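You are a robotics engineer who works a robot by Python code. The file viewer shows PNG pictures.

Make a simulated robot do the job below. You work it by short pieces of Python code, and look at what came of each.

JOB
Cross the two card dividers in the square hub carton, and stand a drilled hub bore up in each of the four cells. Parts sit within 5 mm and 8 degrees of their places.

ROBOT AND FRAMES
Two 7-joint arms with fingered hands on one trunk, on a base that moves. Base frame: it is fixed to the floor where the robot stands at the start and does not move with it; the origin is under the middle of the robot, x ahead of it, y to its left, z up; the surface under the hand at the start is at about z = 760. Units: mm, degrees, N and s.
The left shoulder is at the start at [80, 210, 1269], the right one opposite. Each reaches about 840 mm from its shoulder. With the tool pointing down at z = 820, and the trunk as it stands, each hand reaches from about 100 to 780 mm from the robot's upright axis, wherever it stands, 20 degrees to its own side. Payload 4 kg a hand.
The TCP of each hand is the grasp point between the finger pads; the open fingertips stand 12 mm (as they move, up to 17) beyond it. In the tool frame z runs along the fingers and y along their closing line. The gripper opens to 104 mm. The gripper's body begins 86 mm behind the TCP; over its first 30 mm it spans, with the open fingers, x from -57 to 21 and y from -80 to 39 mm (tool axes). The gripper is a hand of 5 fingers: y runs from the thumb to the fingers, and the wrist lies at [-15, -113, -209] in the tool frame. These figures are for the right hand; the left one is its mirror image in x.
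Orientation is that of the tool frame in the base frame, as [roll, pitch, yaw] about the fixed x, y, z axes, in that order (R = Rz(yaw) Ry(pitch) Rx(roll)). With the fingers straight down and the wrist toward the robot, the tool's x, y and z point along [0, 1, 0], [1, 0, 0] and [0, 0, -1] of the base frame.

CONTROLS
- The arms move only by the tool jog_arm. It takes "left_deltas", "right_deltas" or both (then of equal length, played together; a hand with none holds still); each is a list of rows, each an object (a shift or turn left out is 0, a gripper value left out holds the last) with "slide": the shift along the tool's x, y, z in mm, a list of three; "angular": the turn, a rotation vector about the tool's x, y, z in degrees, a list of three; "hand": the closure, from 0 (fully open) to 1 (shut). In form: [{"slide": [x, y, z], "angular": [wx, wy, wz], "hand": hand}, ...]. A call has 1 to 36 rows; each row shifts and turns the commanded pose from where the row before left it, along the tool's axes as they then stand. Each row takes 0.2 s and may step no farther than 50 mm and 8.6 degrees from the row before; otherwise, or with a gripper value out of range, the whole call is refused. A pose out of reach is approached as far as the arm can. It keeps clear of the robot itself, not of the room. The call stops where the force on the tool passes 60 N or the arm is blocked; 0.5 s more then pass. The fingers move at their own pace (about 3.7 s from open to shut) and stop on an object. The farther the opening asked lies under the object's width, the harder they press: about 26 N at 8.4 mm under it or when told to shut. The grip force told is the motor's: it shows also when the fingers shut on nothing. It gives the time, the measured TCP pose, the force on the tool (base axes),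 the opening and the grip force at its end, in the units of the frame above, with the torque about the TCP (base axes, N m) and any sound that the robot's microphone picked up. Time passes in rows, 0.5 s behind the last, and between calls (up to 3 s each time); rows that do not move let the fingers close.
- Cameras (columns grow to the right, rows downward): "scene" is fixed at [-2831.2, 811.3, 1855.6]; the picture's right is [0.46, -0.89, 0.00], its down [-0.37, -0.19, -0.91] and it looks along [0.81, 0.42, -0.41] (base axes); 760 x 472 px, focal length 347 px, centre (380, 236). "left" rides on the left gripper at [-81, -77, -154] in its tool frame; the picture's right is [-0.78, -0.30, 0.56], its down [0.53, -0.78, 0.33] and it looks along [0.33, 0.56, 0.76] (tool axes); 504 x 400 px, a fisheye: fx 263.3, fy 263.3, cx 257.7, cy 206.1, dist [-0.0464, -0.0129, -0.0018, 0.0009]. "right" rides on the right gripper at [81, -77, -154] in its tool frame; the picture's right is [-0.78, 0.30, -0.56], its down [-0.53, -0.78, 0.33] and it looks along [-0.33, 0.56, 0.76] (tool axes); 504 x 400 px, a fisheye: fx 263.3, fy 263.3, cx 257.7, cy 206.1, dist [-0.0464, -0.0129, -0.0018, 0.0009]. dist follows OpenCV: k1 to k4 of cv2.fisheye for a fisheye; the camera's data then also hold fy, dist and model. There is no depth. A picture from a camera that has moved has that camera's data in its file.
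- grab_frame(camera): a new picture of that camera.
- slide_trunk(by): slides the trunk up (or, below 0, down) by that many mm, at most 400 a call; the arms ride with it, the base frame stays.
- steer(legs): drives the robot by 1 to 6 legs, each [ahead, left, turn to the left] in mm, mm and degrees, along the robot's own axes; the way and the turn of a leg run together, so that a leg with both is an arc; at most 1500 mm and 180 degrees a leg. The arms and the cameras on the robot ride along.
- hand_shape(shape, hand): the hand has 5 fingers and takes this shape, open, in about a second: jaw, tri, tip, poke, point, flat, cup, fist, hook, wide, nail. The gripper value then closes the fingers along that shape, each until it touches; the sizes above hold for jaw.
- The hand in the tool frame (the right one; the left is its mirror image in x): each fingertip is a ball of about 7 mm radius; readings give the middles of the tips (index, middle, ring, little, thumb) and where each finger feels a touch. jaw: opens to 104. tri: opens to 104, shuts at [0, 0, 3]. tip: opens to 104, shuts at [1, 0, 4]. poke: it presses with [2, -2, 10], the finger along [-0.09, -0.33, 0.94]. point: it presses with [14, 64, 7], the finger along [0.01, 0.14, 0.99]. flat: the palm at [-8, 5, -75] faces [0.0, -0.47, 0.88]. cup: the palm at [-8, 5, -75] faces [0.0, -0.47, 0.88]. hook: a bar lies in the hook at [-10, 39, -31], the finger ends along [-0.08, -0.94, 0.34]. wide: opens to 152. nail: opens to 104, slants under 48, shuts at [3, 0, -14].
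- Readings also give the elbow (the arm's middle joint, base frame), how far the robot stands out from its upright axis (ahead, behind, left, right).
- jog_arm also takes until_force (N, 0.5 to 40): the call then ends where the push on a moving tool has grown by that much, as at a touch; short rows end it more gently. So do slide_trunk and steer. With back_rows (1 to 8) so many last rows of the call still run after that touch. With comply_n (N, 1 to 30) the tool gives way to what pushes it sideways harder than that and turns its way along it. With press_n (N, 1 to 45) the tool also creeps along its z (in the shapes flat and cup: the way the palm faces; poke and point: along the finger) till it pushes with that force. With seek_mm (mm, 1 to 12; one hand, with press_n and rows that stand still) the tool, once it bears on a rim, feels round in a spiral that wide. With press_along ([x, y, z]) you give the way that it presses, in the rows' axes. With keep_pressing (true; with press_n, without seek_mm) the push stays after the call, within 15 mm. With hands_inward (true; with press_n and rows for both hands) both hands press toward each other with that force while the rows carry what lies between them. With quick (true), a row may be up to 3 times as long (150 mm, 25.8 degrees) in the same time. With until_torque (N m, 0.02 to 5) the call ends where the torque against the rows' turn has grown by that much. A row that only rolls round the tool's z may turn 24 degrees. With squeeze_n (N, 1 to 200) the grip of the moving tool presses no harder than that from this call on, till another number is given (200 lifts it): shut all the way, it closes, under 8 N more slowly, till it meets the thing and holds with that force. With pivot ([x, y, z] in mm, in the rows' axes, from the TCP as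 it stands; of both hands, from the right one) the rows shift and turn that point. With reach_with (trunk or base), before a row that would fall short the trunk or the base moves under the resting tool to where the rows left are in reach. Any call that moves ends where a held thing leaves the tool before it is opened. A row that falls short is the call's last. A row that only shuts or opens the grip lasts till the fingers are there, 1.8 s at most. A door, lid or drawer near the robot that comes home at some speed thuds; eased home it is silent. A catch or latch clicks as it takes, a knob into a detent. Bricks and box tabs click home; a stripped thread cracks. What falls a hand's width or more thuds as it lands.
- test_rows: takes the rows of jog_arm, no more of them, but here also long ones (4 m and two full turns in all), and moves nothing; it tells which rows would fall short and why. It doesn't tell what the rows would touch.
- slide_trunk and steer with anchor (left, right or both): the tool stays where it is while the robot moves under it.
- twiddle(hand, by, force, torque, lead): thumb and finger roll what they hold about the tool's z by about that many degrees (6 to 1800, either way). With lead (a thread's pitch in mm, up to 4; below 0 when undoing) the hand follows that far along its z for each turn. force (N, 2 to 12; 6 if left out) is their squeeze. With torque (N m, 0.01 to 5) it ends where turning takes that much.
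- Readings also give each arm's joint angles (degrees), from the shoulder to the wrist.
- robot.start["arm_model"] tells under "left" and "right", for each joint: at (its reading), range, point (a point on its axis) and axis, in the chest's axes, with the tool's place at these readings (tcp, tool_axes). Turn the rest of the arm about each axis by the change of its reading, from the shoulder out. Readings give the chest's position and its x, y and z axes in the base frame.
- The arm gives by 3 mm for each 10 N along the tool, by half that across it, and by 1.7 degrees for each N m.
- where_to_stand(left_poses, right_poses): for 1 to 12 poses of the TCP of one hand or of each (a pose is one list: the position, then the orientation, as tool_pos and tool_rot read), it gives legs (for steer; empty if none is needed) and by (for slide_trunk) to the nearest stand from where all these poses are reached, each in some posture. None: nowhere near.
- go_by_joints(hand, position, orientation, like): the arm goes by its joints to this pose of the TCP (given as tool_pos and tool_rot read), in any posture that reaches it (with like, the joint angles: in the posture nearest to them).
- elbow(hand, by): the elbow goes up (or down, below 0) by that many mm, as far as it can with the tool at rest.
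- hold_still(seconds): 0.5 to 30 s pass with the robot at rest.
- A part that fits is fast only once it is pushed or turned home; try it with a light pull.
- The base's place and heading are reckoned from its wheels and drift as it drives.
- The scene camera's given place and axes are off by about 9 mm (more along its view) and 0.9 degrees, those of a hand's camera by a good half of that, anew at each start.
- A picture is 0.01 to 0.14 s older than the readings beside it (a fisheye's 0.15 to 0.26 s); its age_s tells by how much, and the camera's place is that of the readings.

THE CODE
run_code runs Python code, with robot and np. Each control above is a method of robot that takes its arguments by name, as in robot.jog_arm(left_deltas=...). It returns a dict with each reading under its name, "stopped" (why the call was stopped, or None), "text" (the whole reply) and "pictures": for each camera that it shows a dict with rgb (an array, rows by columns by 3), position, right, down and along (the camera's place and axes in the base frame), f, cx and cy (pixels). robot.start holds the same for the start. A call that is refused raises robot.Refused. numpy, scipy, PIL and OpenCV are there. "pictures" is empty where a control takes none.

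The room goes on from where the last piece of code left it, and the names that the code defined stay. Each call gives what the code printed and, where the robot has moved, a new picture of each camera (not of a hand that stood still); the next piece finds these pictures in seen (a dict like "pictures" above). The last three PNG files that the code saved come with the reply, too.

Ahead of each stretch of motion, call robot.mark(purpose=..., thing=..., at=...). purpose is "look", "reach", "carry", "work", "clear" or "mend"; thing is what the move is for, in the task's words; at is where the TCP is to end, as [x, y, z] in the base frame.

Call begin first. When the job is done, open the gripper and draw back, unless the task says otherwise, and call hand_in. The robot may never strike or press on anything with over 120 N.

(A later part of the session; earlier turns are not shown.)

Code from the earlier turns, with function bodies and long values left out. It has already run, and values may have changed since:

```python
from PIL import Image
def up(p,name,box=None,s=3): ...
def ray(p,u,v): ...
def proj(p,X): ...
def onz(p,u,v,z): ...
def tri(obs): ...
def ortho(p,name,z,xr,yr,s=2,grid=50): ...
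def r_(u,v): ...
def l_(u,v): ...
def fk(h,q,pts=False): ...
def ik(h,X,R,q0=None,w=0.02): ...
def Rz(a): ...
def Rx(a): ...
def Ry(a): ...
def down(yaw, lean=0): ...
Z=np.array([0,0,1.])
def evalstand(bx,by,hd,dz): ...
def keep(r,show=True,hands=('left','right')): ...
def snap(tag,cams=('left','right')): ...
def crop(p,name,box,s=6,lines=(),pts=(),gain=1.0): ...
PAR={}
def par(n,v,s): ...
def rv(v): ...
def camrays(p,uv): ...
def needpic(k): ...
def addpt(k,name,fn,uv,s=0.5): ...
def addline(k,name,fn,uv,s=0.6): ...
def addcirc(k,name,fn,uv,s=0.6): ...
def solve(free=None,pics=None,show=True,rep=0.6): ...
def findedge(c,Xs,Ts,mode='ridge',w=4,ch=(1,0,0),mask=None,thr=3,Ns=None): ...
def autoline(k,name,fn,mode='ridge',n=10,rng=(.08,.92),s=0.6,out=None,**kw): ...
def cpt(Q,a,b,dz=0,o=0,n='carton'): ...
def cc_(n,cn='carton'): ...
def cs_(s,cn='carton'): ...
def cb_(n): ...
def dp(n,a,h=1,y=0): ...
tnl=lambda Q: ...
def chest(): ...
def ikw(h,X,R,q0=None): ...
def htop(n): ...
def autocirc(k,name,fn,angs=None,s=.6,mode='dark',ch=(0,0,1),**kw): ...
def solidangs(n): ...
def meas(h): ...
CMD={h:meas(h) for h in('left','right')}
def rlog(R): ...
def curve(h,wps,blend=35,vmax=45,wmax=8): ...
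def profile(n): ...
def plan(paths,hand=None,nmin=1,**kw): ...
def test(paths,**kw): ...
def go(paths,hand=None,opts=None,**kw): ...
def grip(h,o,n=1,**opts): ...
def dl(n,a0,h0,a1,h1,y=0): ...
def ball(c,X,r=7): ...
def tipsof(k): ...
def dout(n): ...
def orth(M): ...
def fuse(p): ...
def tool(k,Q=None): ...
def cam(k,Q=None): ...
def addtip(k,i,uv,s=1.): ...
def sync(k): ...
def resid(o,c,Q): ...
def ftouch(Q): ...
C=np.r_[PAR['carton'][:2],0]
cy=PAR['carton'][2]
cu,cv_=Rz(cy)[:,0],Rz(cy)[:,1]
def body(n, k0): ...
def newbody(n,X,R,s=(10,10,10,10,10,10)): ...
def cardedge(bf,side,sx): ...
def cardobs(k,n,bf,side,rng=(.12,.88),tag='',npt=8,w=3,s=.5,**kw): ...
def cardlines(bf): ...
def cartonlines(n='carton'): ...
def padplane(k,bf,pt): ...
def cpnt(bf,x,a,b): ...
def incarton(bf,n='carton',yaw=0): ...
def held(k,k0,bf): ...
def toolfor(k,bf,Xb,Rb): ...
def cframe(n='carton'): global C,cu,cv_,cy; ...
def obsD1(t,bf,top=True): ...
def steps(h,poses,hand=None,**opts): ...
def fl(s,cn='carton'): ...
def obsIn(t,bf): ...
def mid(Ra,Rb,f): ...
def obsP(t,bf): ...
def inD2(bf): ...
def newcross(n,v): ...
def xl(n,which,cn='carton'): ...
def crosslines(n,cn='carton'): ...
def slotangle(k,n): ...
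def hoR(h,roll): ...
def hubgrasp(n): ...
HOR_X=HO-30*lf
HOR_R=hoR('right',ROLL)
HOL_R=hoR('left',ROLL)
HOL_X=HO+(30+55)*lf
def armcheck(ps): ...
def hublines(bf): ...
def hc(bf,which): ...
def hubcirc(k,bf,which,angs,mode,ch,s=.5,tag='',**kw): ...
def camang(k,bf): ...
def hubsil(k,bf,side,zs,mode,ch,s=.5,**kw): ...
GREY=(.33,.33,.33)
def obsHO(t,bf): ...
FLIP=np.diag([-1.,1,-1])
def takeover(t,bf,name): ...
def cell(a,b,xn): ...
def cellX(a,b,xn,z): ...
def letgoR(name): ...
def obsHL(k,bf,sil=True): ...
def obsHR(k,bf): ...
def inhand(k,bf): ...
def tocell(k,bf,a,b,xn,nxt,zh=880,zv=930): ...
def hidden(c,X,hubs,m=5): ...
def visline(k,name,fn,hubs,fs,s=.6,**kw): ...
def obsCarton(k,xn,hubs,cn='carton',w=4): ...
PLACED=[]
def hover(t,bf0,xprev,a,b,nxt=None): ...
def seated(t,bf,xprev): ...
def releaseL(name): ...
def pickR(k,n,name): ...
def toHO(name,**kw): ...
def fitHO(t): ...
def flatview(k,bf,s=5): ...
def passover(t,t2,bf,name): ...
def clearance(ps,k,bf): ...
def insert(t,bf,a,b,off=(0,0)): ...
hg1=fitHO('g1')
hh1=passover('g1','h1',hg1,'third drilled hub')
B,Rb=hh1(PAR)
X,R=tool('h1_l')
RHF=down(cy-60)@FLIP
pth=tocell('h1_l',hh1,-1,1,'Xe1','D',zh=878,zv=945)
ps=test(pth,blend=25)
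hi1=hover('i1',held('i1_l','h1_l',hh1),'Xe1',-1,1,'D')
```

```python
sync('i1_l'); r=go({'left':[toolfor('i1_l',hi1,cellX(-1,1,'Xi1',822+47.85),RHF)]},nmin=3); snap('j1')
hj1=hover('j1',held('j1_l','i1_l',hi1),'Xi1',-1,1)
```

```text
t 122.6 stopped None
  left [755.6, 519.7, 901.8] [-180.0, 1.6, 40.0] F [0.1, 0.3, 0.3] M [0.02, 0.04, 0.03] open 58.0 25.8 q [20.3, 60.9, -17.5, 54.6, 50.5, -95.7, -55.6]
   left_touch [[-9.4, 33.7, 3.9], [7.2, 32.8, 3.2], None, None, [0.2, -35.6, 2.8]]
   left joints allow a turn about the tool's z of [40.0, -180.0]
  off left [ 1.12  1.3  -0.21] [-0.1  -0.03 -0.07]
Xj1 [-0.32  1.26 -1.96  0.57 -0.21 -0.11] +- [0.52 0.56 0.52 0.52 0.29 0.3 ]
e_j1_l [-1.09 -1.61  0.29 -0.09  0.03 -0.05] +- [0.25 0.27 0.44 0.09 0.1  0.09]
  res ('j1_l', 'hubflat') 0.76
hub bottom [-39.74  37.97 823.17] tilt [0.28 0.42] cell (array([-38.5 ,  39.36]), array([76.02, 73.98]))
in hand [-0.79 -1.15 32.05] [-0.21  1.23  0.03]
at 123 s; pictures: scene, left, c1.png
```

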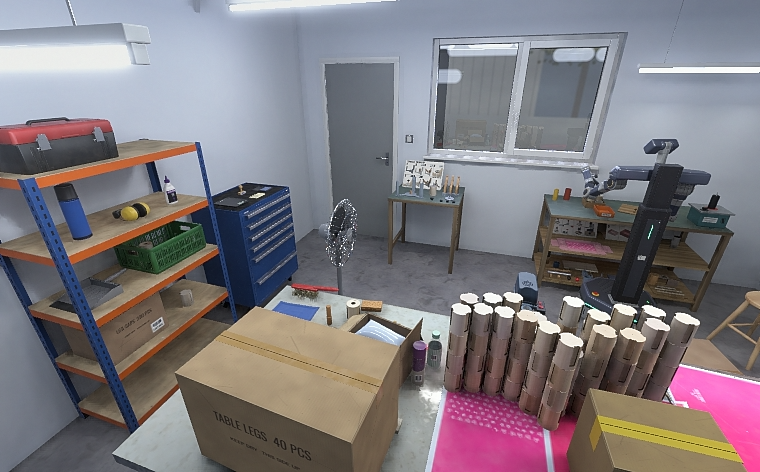

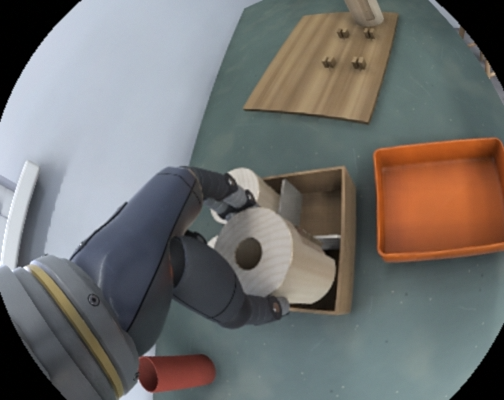

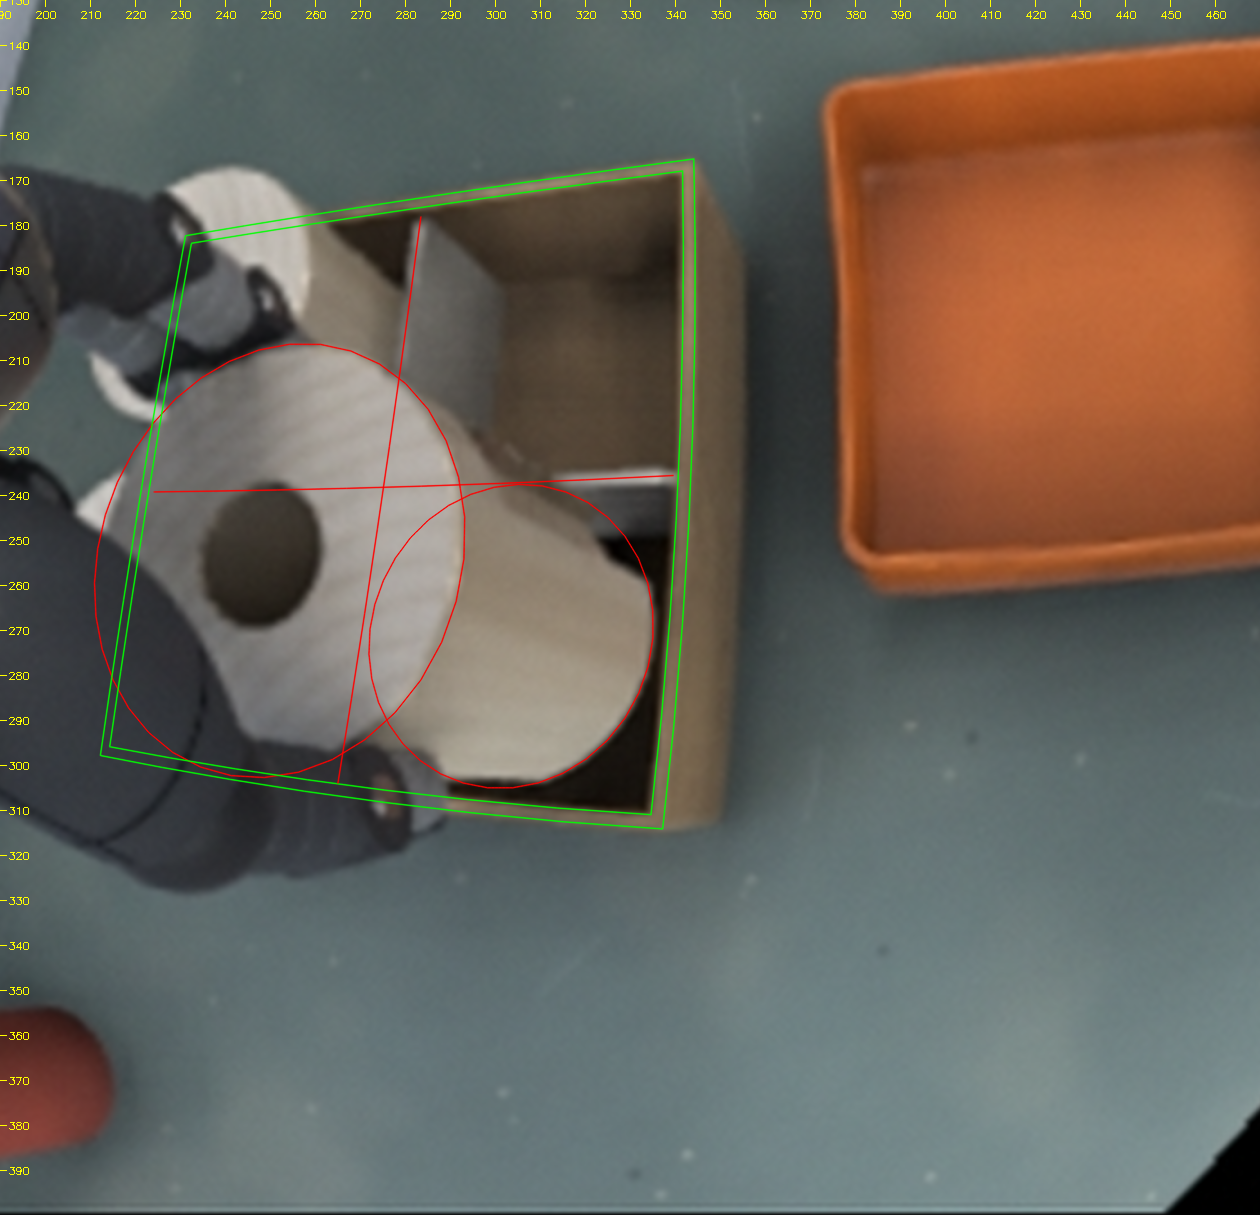

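```python
r=insert('j1',hj1,-1,1,(-.3,-.2)); snap('k1')
hk1=held('k1_l','j1_l',hj1); seated('k1',hk1,'Xj1')
crop(cam('k1_l'),'c1.png',(150,100,430,380),3.5,hublines(hk1))
```

```text
t 127.1 stopped stopped in row 20 (left hand): the force on the tool changed by as much as was asked; the commanded pose now lies on the row's line, as far along as the tool got
  left [755.9, 519.1, 842.0] [-179.6, 0.9, 40.1] F [0.0, -0.3, 0.4] M [-0.01, -0.04, 0.04] open 56.8 25.6 q [20.2, 55.6, -18.3, 52.5, 48.8, -89.6, -60.3]
   left_touch [[-8.6, 33.2, 4.1], [8.2, 31.9, 4.0], None, None, [-0.3, -35.9, 3.2]]
   left joints allow a turn about the tool's z of [40.0, -170.0]
   stopped in row 20 (left hand) the force on the tool changed by as much as was asked; the commanded pose now lies on the row's line, as far along as the tool got
  off [1.26 0.73 8.13] [ 0.36 -0.13  0.02]
Xk1 [-0.35  1.15 -1.99  0.65 -0.21 -0.1 ] +- [0.55 0.55 0.54 0.51 0.29 0.3 ]
hub bottom [-38.32  40.42 763.37] tilt [-0.17 -0.29]
at 127 s; pictures: scene, left, c1.png
```

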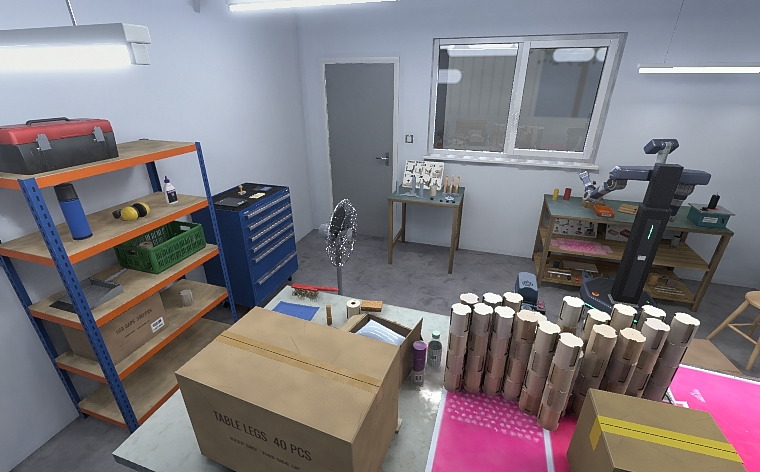

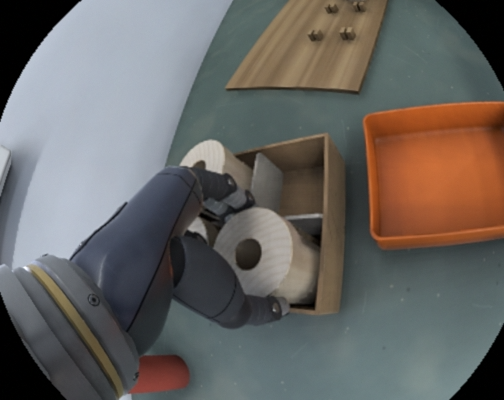

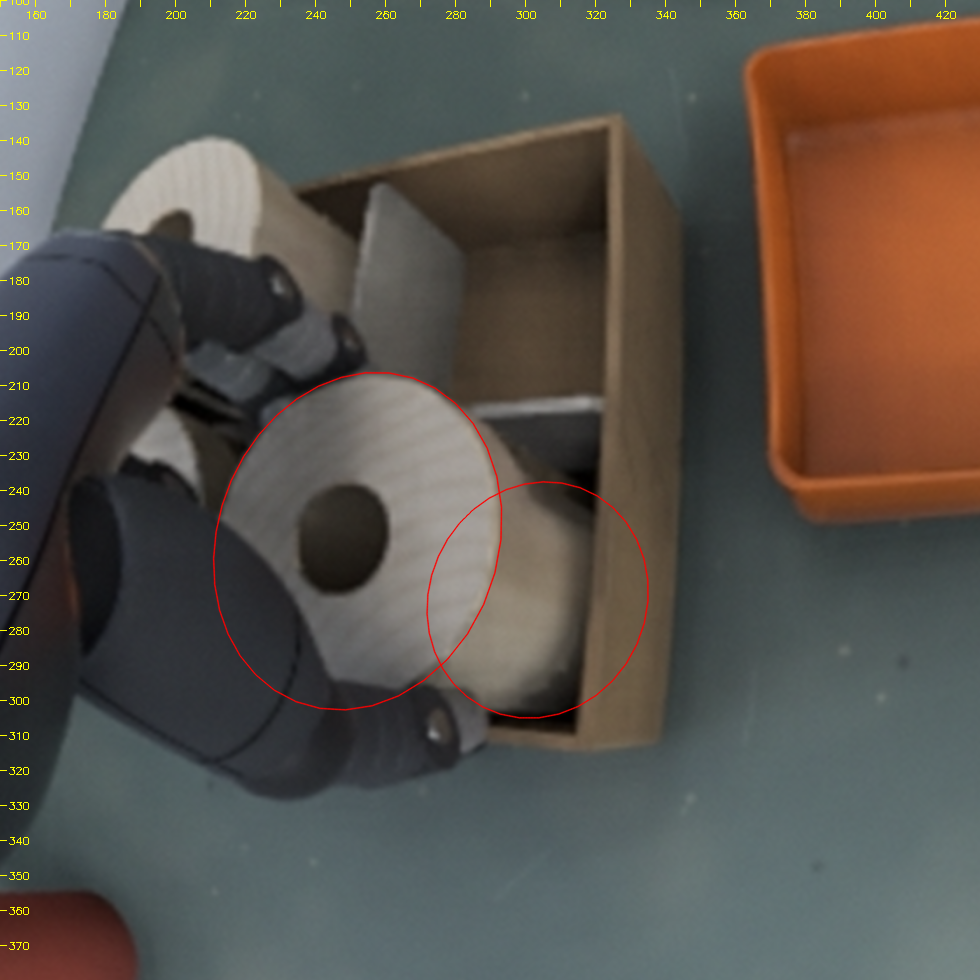

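```python
r=releaseL('third drilled hub'); snap('l1',['left'])
PLACED.append((cellX(-1,1,'Xk1',811),Z))
crop(cam('l1_l'),'c1.png',(170,120,400,350),4)
r=pickR('i1_r','D','fourth drilled hub')
X0,R0_=CMD['right']; XL0,RL0=CMD['left']
pth={'right':[(X0+50*Z,R0_),(X0+125*Z+(HOR_X-X0)*[.25,.25,0],mid(R0_,HOR_R,.25)),(HOR_X,HOR_R)],'left':[(XL0+55*Z+[-15,-15,0],mid(RL0,HOL_R,.15)),(HOL_X,HOL_R)]}
rows,_=plan(pth,blend=30,vmax=40,wmax=7); txt=robot.test_rows(**{h+'_deltas':x for h,x in rows.items()})['text']; print(txt)
if txt.startswith('every row'):
    robot.mark(purpose='carry',thing='fourth drilled hub',at=HOR_X.tolist())
    r=go(pth,{'left':90},blend=30,vmax=40,wmax=7); snap('m1'); hm1=fitHO('m1')
    Image.fromarray(flatview('m1_r',hm1,6)).save('c3.png')
```

```text
t 130.5 stopped None
  left [756.7, 521.7, 897.8] [-179.5, 1.0, 40.1] F [0.4, -0.1, 0.1] M [-0.02, 0.0, 0.02] open 84.0 0.0 q [20.1, 60.6, -17.2, 54.6, 49.6, -95.4, -56.2]
   left joints allow a turn about the tool's z of [40.0, -170.0]
  off [0.8 2.6 0.8] [ 0.01  0.14 -0.  ]
hD [722.92  -6.93] +- [0.23 0.24]
t 132.0 stopped None
  right [723.3, -7.6, 844.6] [-180.0, -0.3, 110.4] F [0.8, 0.0, 0.7] M [-0.01, 0.0, -0.02] open 83.5 0.0 q [16.1, 24.8, 7.8, 102.8, 16.9, -95.5, -27.8]
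   right joints allow a turn about the tool's z of [210.0, -180.0]
  off right [ 0.38 -0.67 -0.14] [ 0.28  0.1  -0.1 ]
t 133.7 stopped None
  right [723.4, -7.5, 844.6] [-180.0, -0.2, 110.4] F [0.2, -0.2, 0.5] M [0.0, 0.03, 0.01] open 58.8 25.9 q [16.1, 24.8, 7.8, 102.8, 16.9, -95.4, -27.8]
   left_mean force [-0.12, 0.0, -0.04]
   right_mean force [0.13, 0.09, 0.09]
   right_touch [[8.6, 35.4, 4.0], [-7.3, 35.4, 4.6], None, None, [0.3, -33.7, 3.6]]
   right joints allow a turn about the tool's z of [210.0, -180.0]
  tips [[8.5, 39.7, 4.1], [-9.4, 39.1, 3.7], [-25.7, -7.2, -61.8], [-35.8, -8.0, -66.7], [0.1, -38.0, 2.4]]
every row is in reach
left fingertips at the last pose, as now bent (base frame): [[675.0, 372.0, 1097.0], [690.0, 374.0, 1088.0], [666.0, 431.0, 1031.0], [673.0, 438.0, 1025.0], [634.0, 365.0, 1007.0]]
right fingertips at the last pose, as now bent (base frame): [[690.0, 262.0, 1089.0], [705.0, 265.0, 1080.0], [707.0, 199.0, 1032.0], [717.0, 195.0, 1026.0], [660.0, 256.0, 1018.0]]
t 137.8 stopped None
  right [678.6, 257.2, 1050.9] [89.9, -29.9, -170.0] F [0.3, -0.5, -1.3] M [-0.03, -0.03, -0.02] open 57.1 26.1 q [-17.0, 23.9, 30.2, 83.0, 107.7, -77.1, -46.0]
  left [658.5, 373.7, 1049.4] [90.0, 30.3, 10.1] F [0.7, 0.2, 0.0] M [0.0, 0.04, -0.03] open 89.5 0.1 q [-1.3, 24.1, 19.6, 80.6, 112.3, -81.4, -43.6]
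   right_touch [[8.0, 34.9, 3.4], [-8.6, 35.4, 4.1], None, None, [1.0, -33.6, 3.1]]
   left joints allow a turn about the tool's z of [70.0, -230.0]
   right joints allow a turn about the tool's z of [230.0, -120.0]
  off right [ 1.09 -0.55  0.9 ] [ 0.1  -0.08 -0.15]
  off left [ 1.15  2.73 -0.6 ] [-0.05  0.3   0.  ]
Hm1 [ 674.84  286.34 1052.21    0.13   -0.3     0.  ] +- [0.48 0.7  0.45 0.26 0.22 0.01]
  res ('m1_l', 'hubface') 1.02
  res ('m1_r', 'hubflat') 0.96
[-0.99  1.21 29.04] [ 0.16 -0.29  0.  ]
at 138 s; pictures: scene, right, left, c1.png, c2.png, c3.png
```

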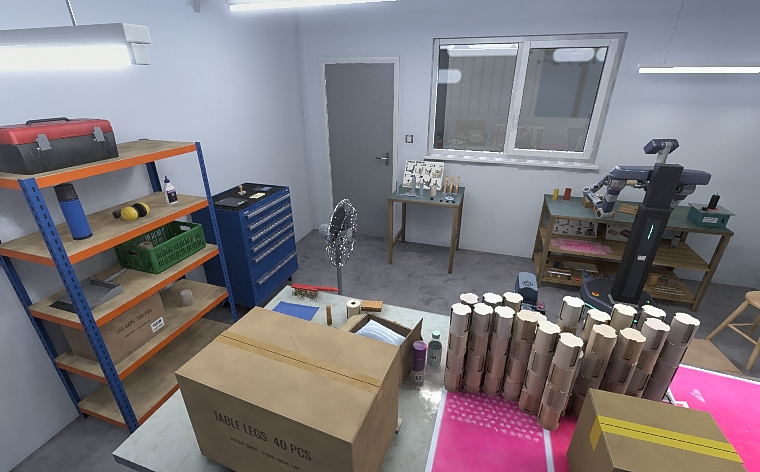

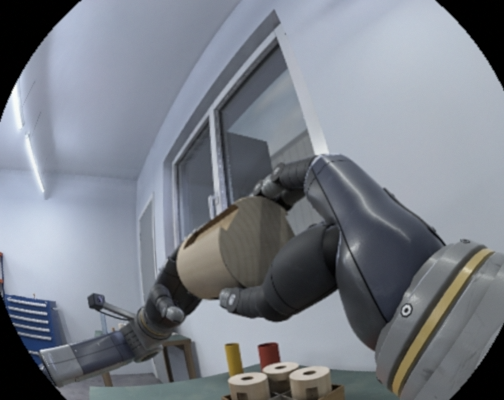

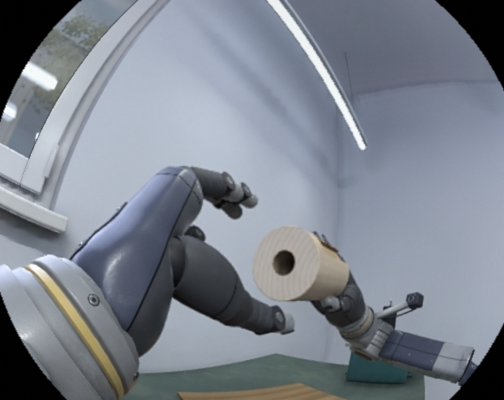

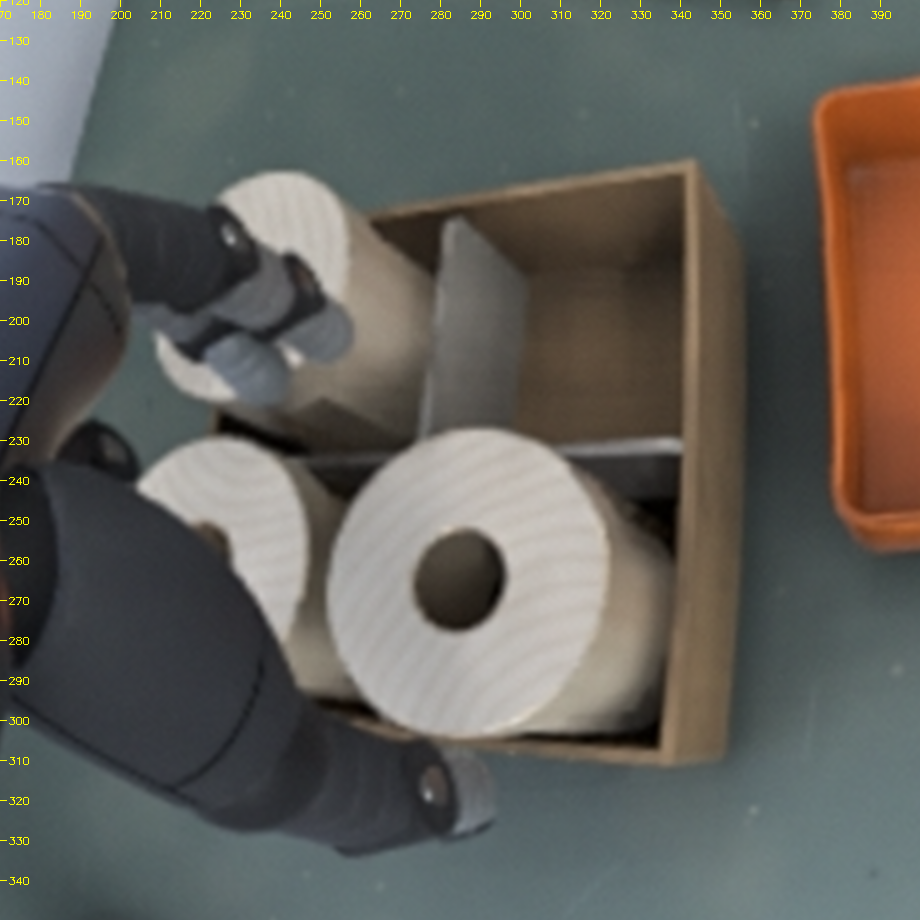

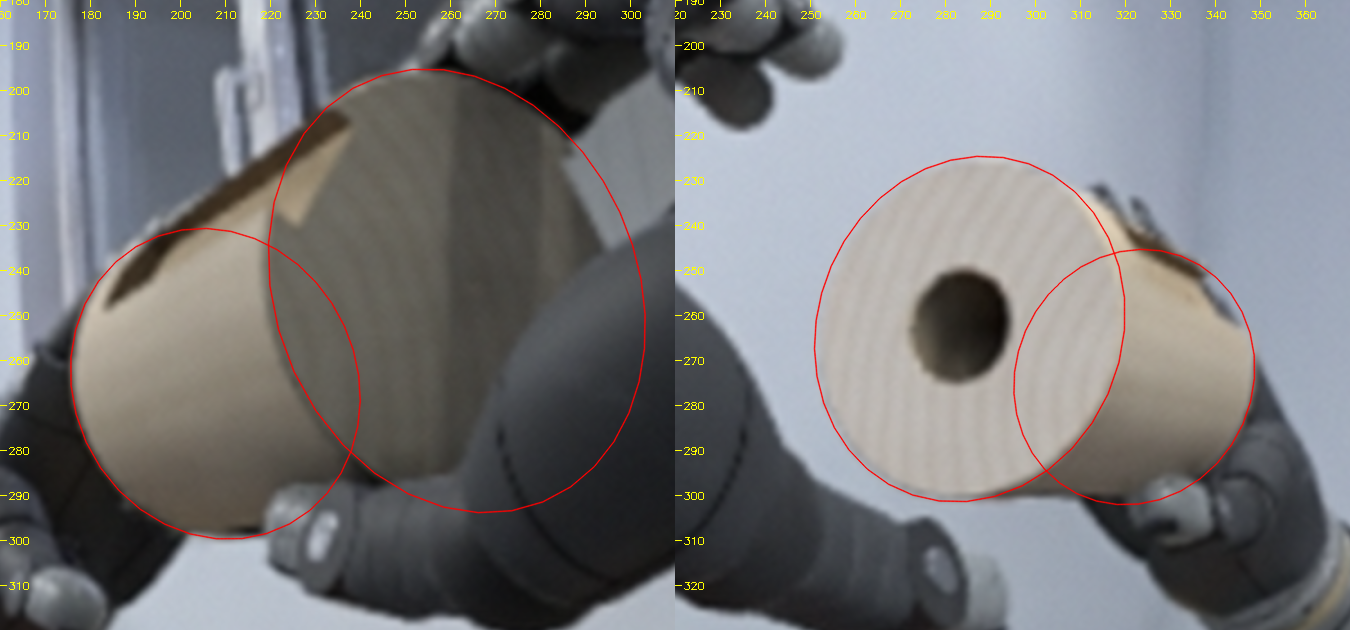

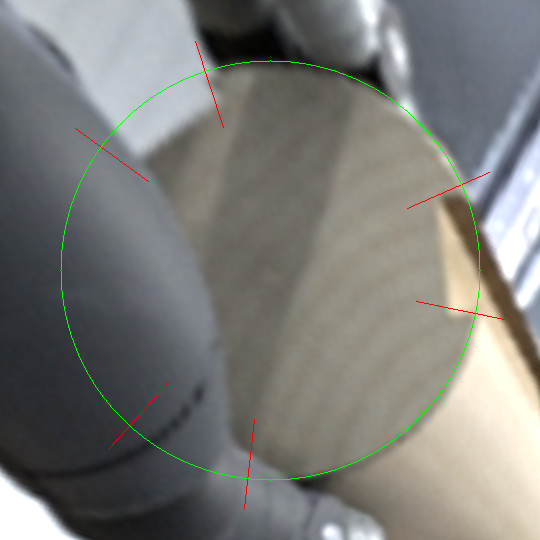

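```python
PAR['Hm1'][5]=-1.0
par('Xf1',PAR['Xe1'],[.7,.7,.7,.7,.3,.3])
for it in range(2): obsCarton('f1_l','Xf1',PLACED[:2]); solve(['Xf1','e_f1_l'],['f1_l'],show=['Xf1'] if it else False)
hn1=passover('m1','n1',hm1,'fourth drilled hub')
B,Rb=hn1(PAR); X,R=tool('n1_l'); assert np.linalg.norm(rlog(R.T@Rb@FLIP))<5
RHF=down(cy-49)@FLIP
pth=tocell('n1_l',hn1,-1,-1,'Xf1',None,zh=876,zv=945)
pth['left']=[(X-6*cu-6*cv_,R) for X,R in pth['left'][:1]]+[(X-1.5*cu-1.5*cv_,R) for X,R in pth['left'][1:]]
pth['right']=[(np.array([800,150,945.]),down(58))]
ps=test(pth,blend=25,vmax=34,wmax=7); cl=clearance(ps,'n1_l',hn1); print(cl)
print([round(float(np.linalg.norm(a[0]+a[1][:,2]*80-b[0]))) for a,b in zip(ps['left'],ps['right'])])
```

```text
Xf1 [-0.22  1.17 -1.72  0.6  -0.15 -0.12] +- [0.28 0.28 0.26 0.35 0.3  0.3 ]
t 139.3 stopped None
  left [668.8, 315.8, 1052.3] [89.5, 28.9, 9.6] F [0.0, 0.1, -0.1] M [-0.02, 0.01, -0.02] open 83.4 0.1 q [-9.0, 22.8, 17.5, 82.0, 113.1, -73.6, -49.2]
   right_touch [[8.3, 35.6, 4.3], [-8.4, 35.0, 4.2], None, None, [0.6, -33.7, 3.6]]
   left joints allow a turn about the tool's z of [120.0, -230.0]
  off left [-0.79 -0.94  0.21] [-0.2  -0.09  0.04]
t 140.8 stopped None
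  left [669.1, 316.0, 1052.6] [89.6, 28.9, 9.8] F [-0.5, 0.6, 0.4] M [-0.02, -0.01, -0.05] open 59.8 25.8 q [-9.0, 22.9, 17.5, 82.0, 113.1, -73.7, -49.1]
   left_mean force [0.01, -0.03, 0.06]
   left_touch [[-8.1, 34.2, 3.4], [7.8, 34.7, 3.7], None, None, [-0.5, -34.8, 3.0]]
   right_mean force [-0.02, -0.09, -1.96]
   right_touch [[7.3, 35.5, 4.7], [-7.9, 34.4, 4.1], None, None, [0.0, -33.6, 3.5]]
   left joints allow a turn about the tool's z of [120.0, -230.0]
  tips [[-9.4, 38.1, 4.1], [8.7, 39.1, 3.7], [25.9, -6.5, -61.5], [35.7, -8.0, -66.8], [-0.3, -39.2, 3.7]]
t 143.0 stopped None
  right [688.2, 208.0, 1051.3] [89.8, -30.2, -170.1] F [-0.1, 0.9, -0.2] M [0.0, -0.04, -0.06] open 87.9 0.1 q [-10.3, 25.5, 31.8, 81.2, 107.7, -84.2, -42.5]
   left_touch [[-8.1, 32.9, 3.9], [7.4, 33.9, 4.9], None, None, [-0.3, -34.6, 2.8]]
   right joints allow a turn about the tool's z of [230.0, -100.0]
  off [ 1.1  -0.24 -0.27] [ 0.07  0.26 -0.18]
Hn1 [ 675.66  286.7  1051.15    0.61    1.56   -0.  ] +- [0.47 0.59 0.44 0.2  0.18 0.01]
  res ('n1_l', 'hubface') 0.97
  res ('n1_r', 'hubflat') 1.03
in hand [ 1.92 -0.63 31.31] [-0.46  1.49 -0.1 ]
16 rows: every row is in reach
left fingertips at the last pose, as now bent (base frame): [[788.0, 406.0, 903.0], [800.0, 419.0, 903.0], [778.0, 460.0, 972.0], [785.0, 469.0, 977.0], [734.0, 462.0, 905.0]]
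right fingertips at the last pose, as now bent (base frame): [[820.0, 198.0, 940.0], [835.0, 188.0, 941.0], [818.0, 130.0, 1001.0], [827.0, 122.0, 1007.0], [773.0, 106.0, 941.0]]
[161. 157. 151. 144. 135. 123. 112.  99.  85.  72.  57.  48.  40.  35.  12.  10.   9.]
[32, 38, 54, 71, 89, 107, 127, 147, 168, 189, 210, 232, 254, 276, 295, 307, 313]
at 143 s; pictures: scene, right, left, c3.png
```

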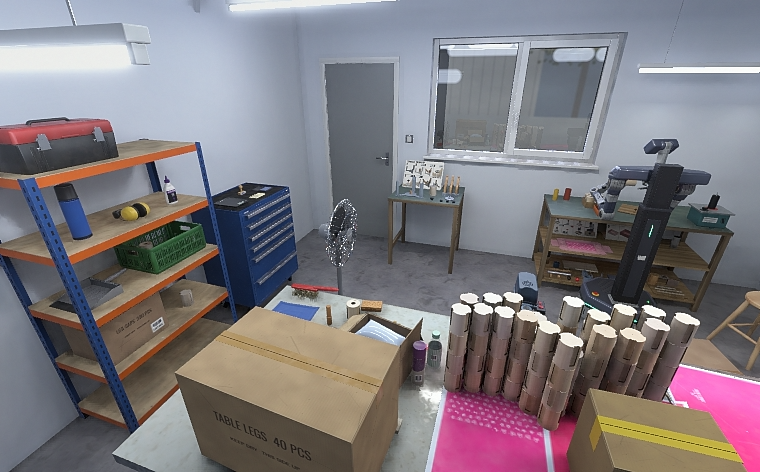

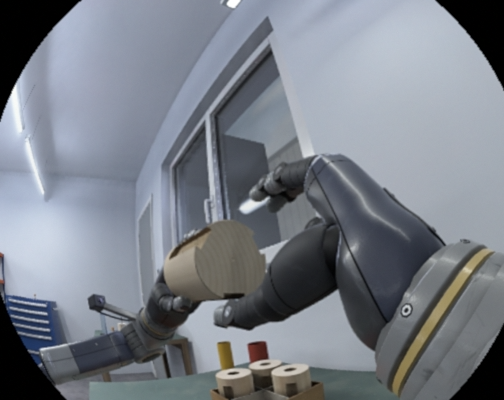

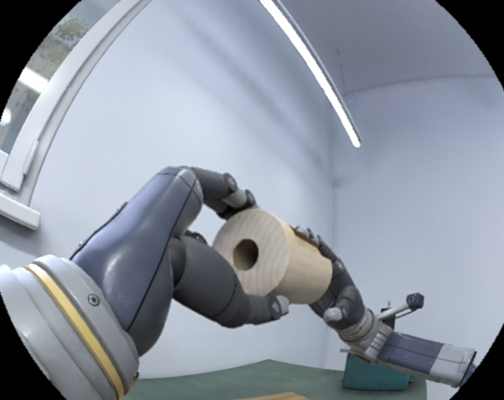

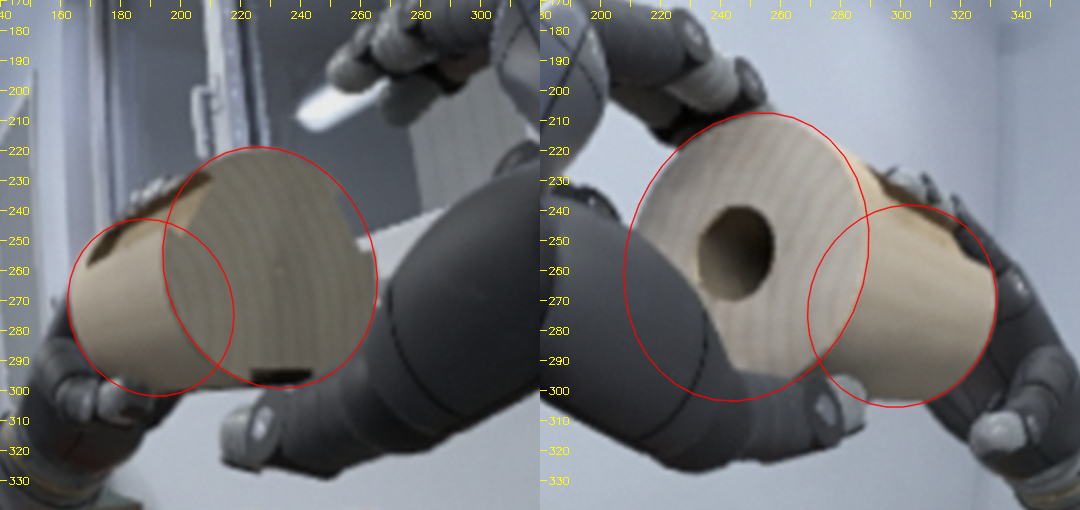

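```python
robot.mark(purpose='carry',thing='fourth drilled hub',at=cellX(-1,-1,'Xf1',842).tolist())
r=go(pth,blend=25,vmax=30,wmax=7); snap('o1')
ho1=hover('o1',held('o1_l','n1_l',hn1),'Xf1',-1,-1)
uv=proj(cam('o1_r'),C+830*Z).astype(int); RB=(max(0,uv[0]-80),max(0,uv[1]-70),uv[0]+80,uv[1]+80)
crop(cam('o1_r'),'c2.png',RB,7,hublines(ho1)+cartonlines()+crosslines('Xo1'))
```

```text
t 147.4 stopped None
  left [764.5, 436.3, 908.0] [-179.8, 1.6, 50.9] F [-0.9, -0.4, -0.6] M [-0.02, -0.02, 0.0] open 57.1 26.0 q [11.7, 55.5, -17.7, 67.0, 41.6, -91.6, -34.6]
  right [801.1, 149.9, 945.9] [179.8, 0.1, 148.2] F [-0.3, -0.2, -0.3] M [0.01, 0.02, -0.01] open 87.8 0.1 q [9.5, 55.6, -6.3, 73.5, 34.6, -101.0, -37.5]
   left_touch [[-8.0, 33.6, 3.7], [8.0, 34.1, 4.3], None, None, [-0.8, -35.0, 3.6]]
   left joints allow a turn about the tool's z of [60.0, -160.0]
   right joints allow a turn about the tool's z of [160.0, -70.0]
  off left [ 0.36 -2.26  0.66] [-0.25 -0.13 -0.05]
  off right [ 1.1 -0.1  0.9] [ 0.12 -0.19  0.2 ]
Xo1 [-0.12  1.11 -1.62  0.67 -0.14 -0.12] +- [0.6  0.54 0.58 0.53 0.3  0.3 ]
e_o1_l [-1.35 -0.48 -0.73 -0.04  0.05  0.01] +- [0.29 0.37 0.53 0.1  0.1  0.1 ]
  res ('o1_l', 'hubflat') 0.88
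hub bottom [-43.08 -42.72 829.53] tilt [0.77 0.39] cell (array([-39.62, -38.6 ]), array([73.8 , 75.51]))
in hand [ 1.32 -1.09 31.43] [-0.02  0.81 -0.1 ]
at 147 s; pictures: scene, right, left, c1.png, c2.png
```

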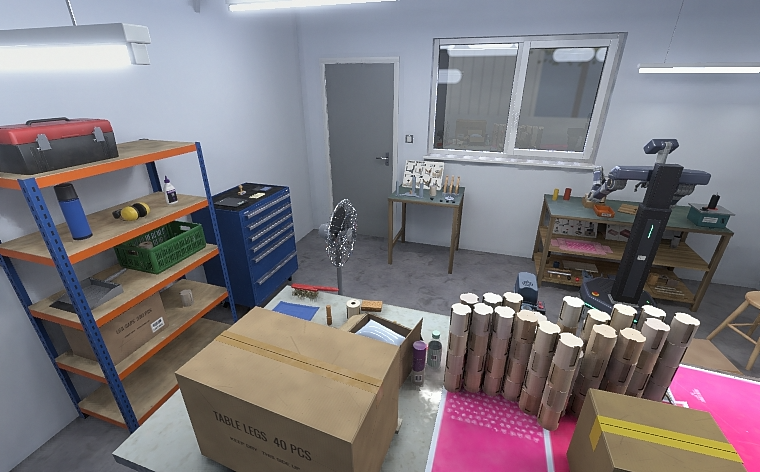

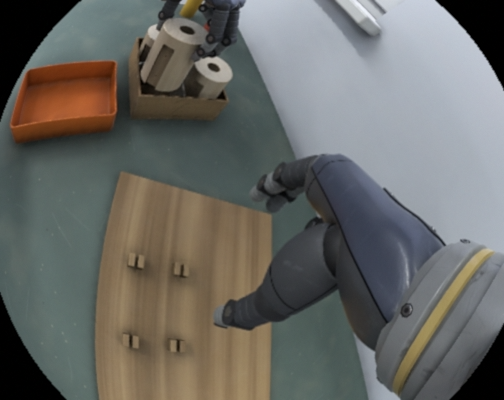

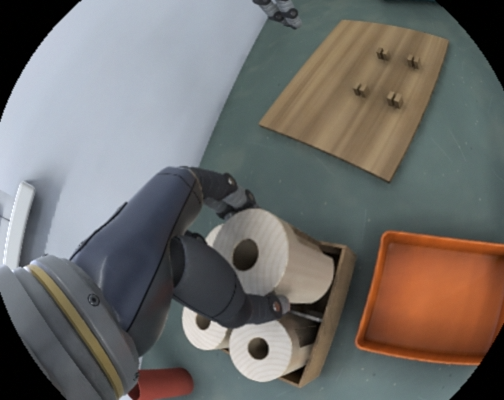

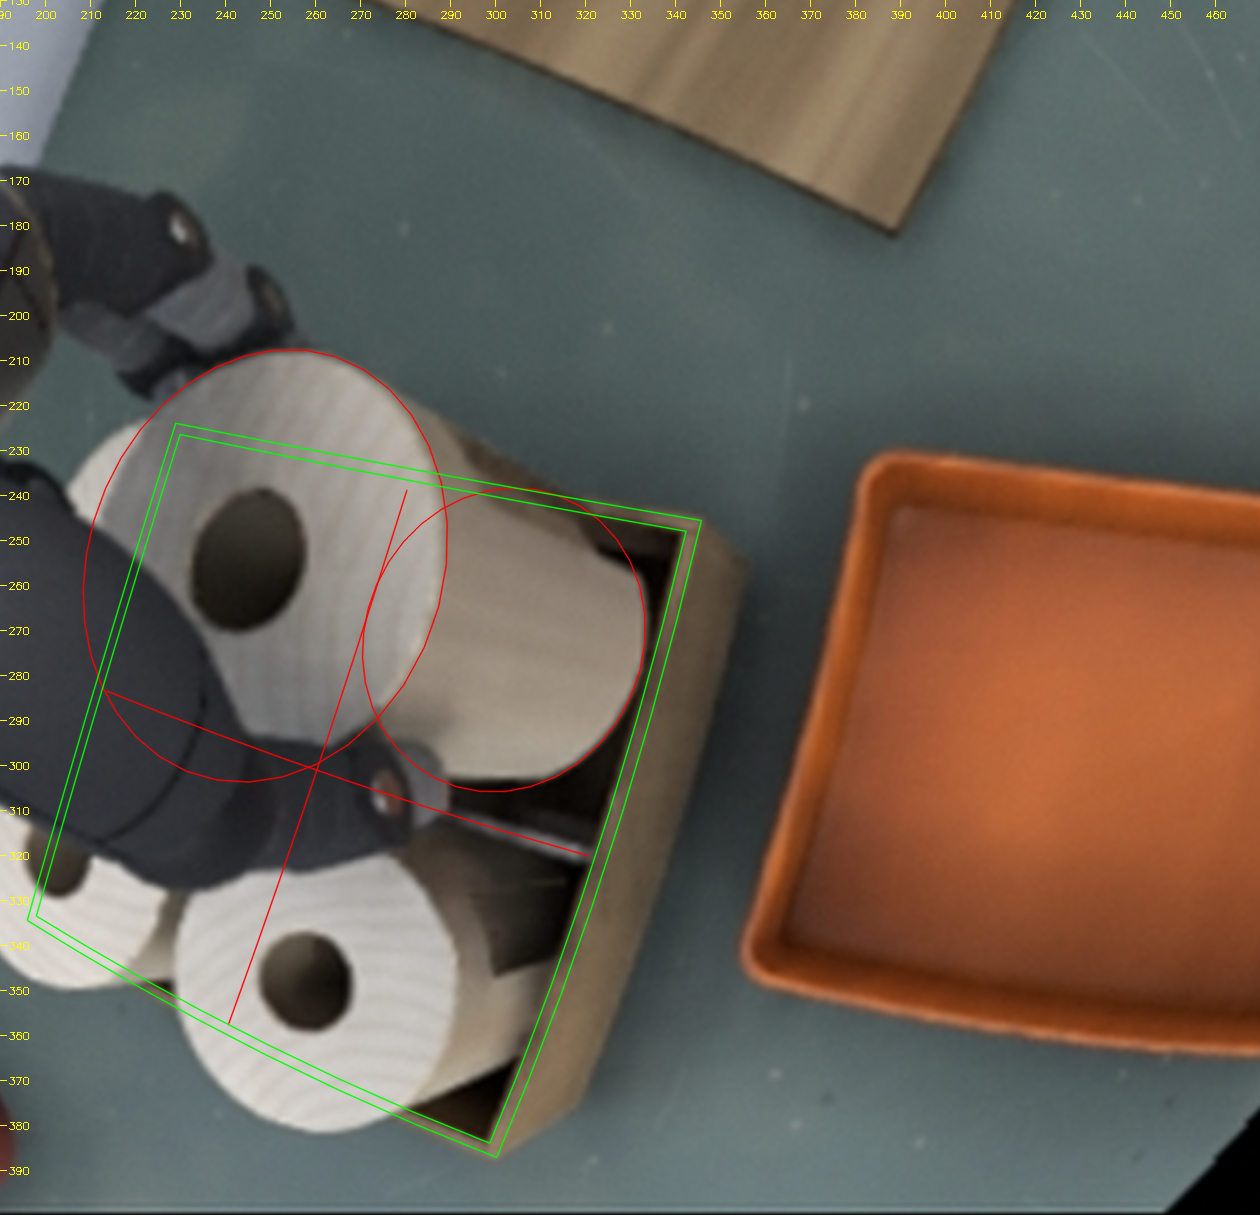

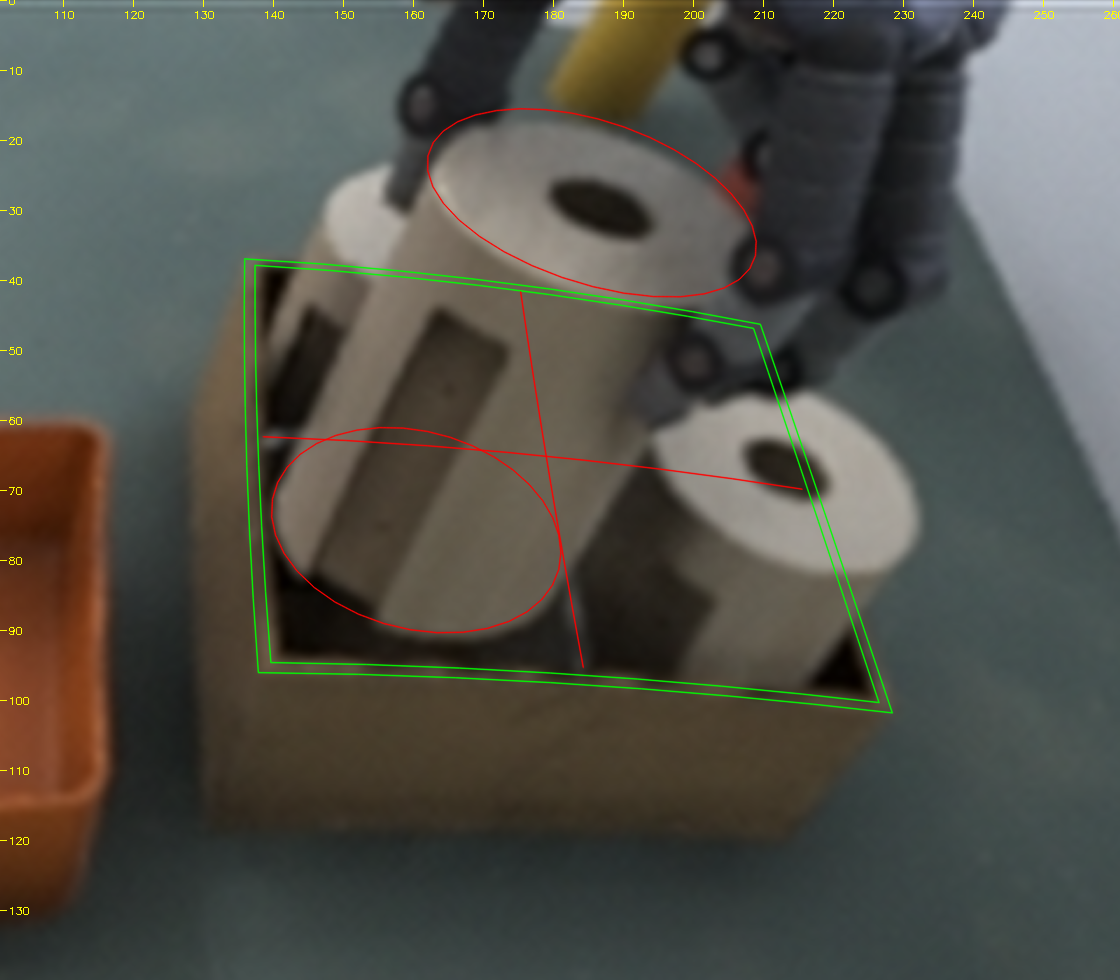

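```python
sync('o1_l'); r=go({'left':[toolfor('o1_l',ho1,cellX(-1,-1,'Xo1',821.5+47.85),RHF)]},nmin=3); snap('p1')
hp1=hover('p1',held('p1_l','n1_l',hn1),'Xo1',-1,-1)
for it in range(2):
    k='p1_r'; hubcirc(k,hp1,'bore',np.arange(0,360,20),'light',GREY,w=3); hubcirc(k,hp1,'flat',np.r_[np.linspace(30,100,8),np.linspace(-45,-18,4)],'dark',GREY,w=3)
    solve(['Hp1','e_p1_l','e_p1_r','Xp1'],['p1_l','p1_r'],show=False,rep=1)
B,Rb=hp1(PAR); Rc=Rz(cy); print('hub bottom',Rc.T@(B-Rb[:,2]*PAR['hlen'][0]/2-C),'tilt',np.degrees(Rc.T@Rb[:,2])[:2],cell(-1,-1,'Xp1'))
crop(cam('p1_r'),'c2.png',RB,6,hublines(hp1)+cartonlines()+crosslines('Xp1'))
```

```text
t 148.5 stopped None
  left [765.0, 440.8, 900.8] [-179.9, 0.5, 51.0] F [0.3, 0.3, 0.1] M [0.03, 0.03, 0.01] open 56.2 26.1 q [12.2, 54.3, -18.0, 67.5, 40.9, -90.4, -35.7]
   left_touch [[-8.3, 32.6, 3.8], [7.3, 34.5, 4.2], None, None, [-0.9, -35.1, 2.6]]
   left joints allow a turn about the tool's z of [60.0, -160.0]
  off left [-0.77  0.49  0.01] [ 0.3  -0.13  0.05]
Xp1 [-0.07  1.14 -1.56  0.6  -0.14 -0.12] +- [0.6  0.54 0.58 0.52 0.3  0.3 ]
e_p1_l [-0.65 -1.2  -0.35 -0.06  0.02  0.  ] +- [0.32 0.3  0.5  0.1  0.1  0.1 ]
  res ('p1_l', 'hubflat') 0.95
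  res ('p1_l', 'hubface') 0.87
hub bottom [-40.73 -38.44 821.28] tilt [ 0.02 -0.31] cell (array([-39.57, -38.56]), array([73.89, 75.58]))
in hand [ 1.48 -1.12 31.46] [ 0.17  0.79 -0.1 ]
hub bottom [-40.14 -38.39 820.3 ] tilt [ 0.22 -0.43] (array([-39.67, -38.61]), array([73.69, 75.49]))
at 148 s; pictures: scene, left, c1.png, c2.png
```

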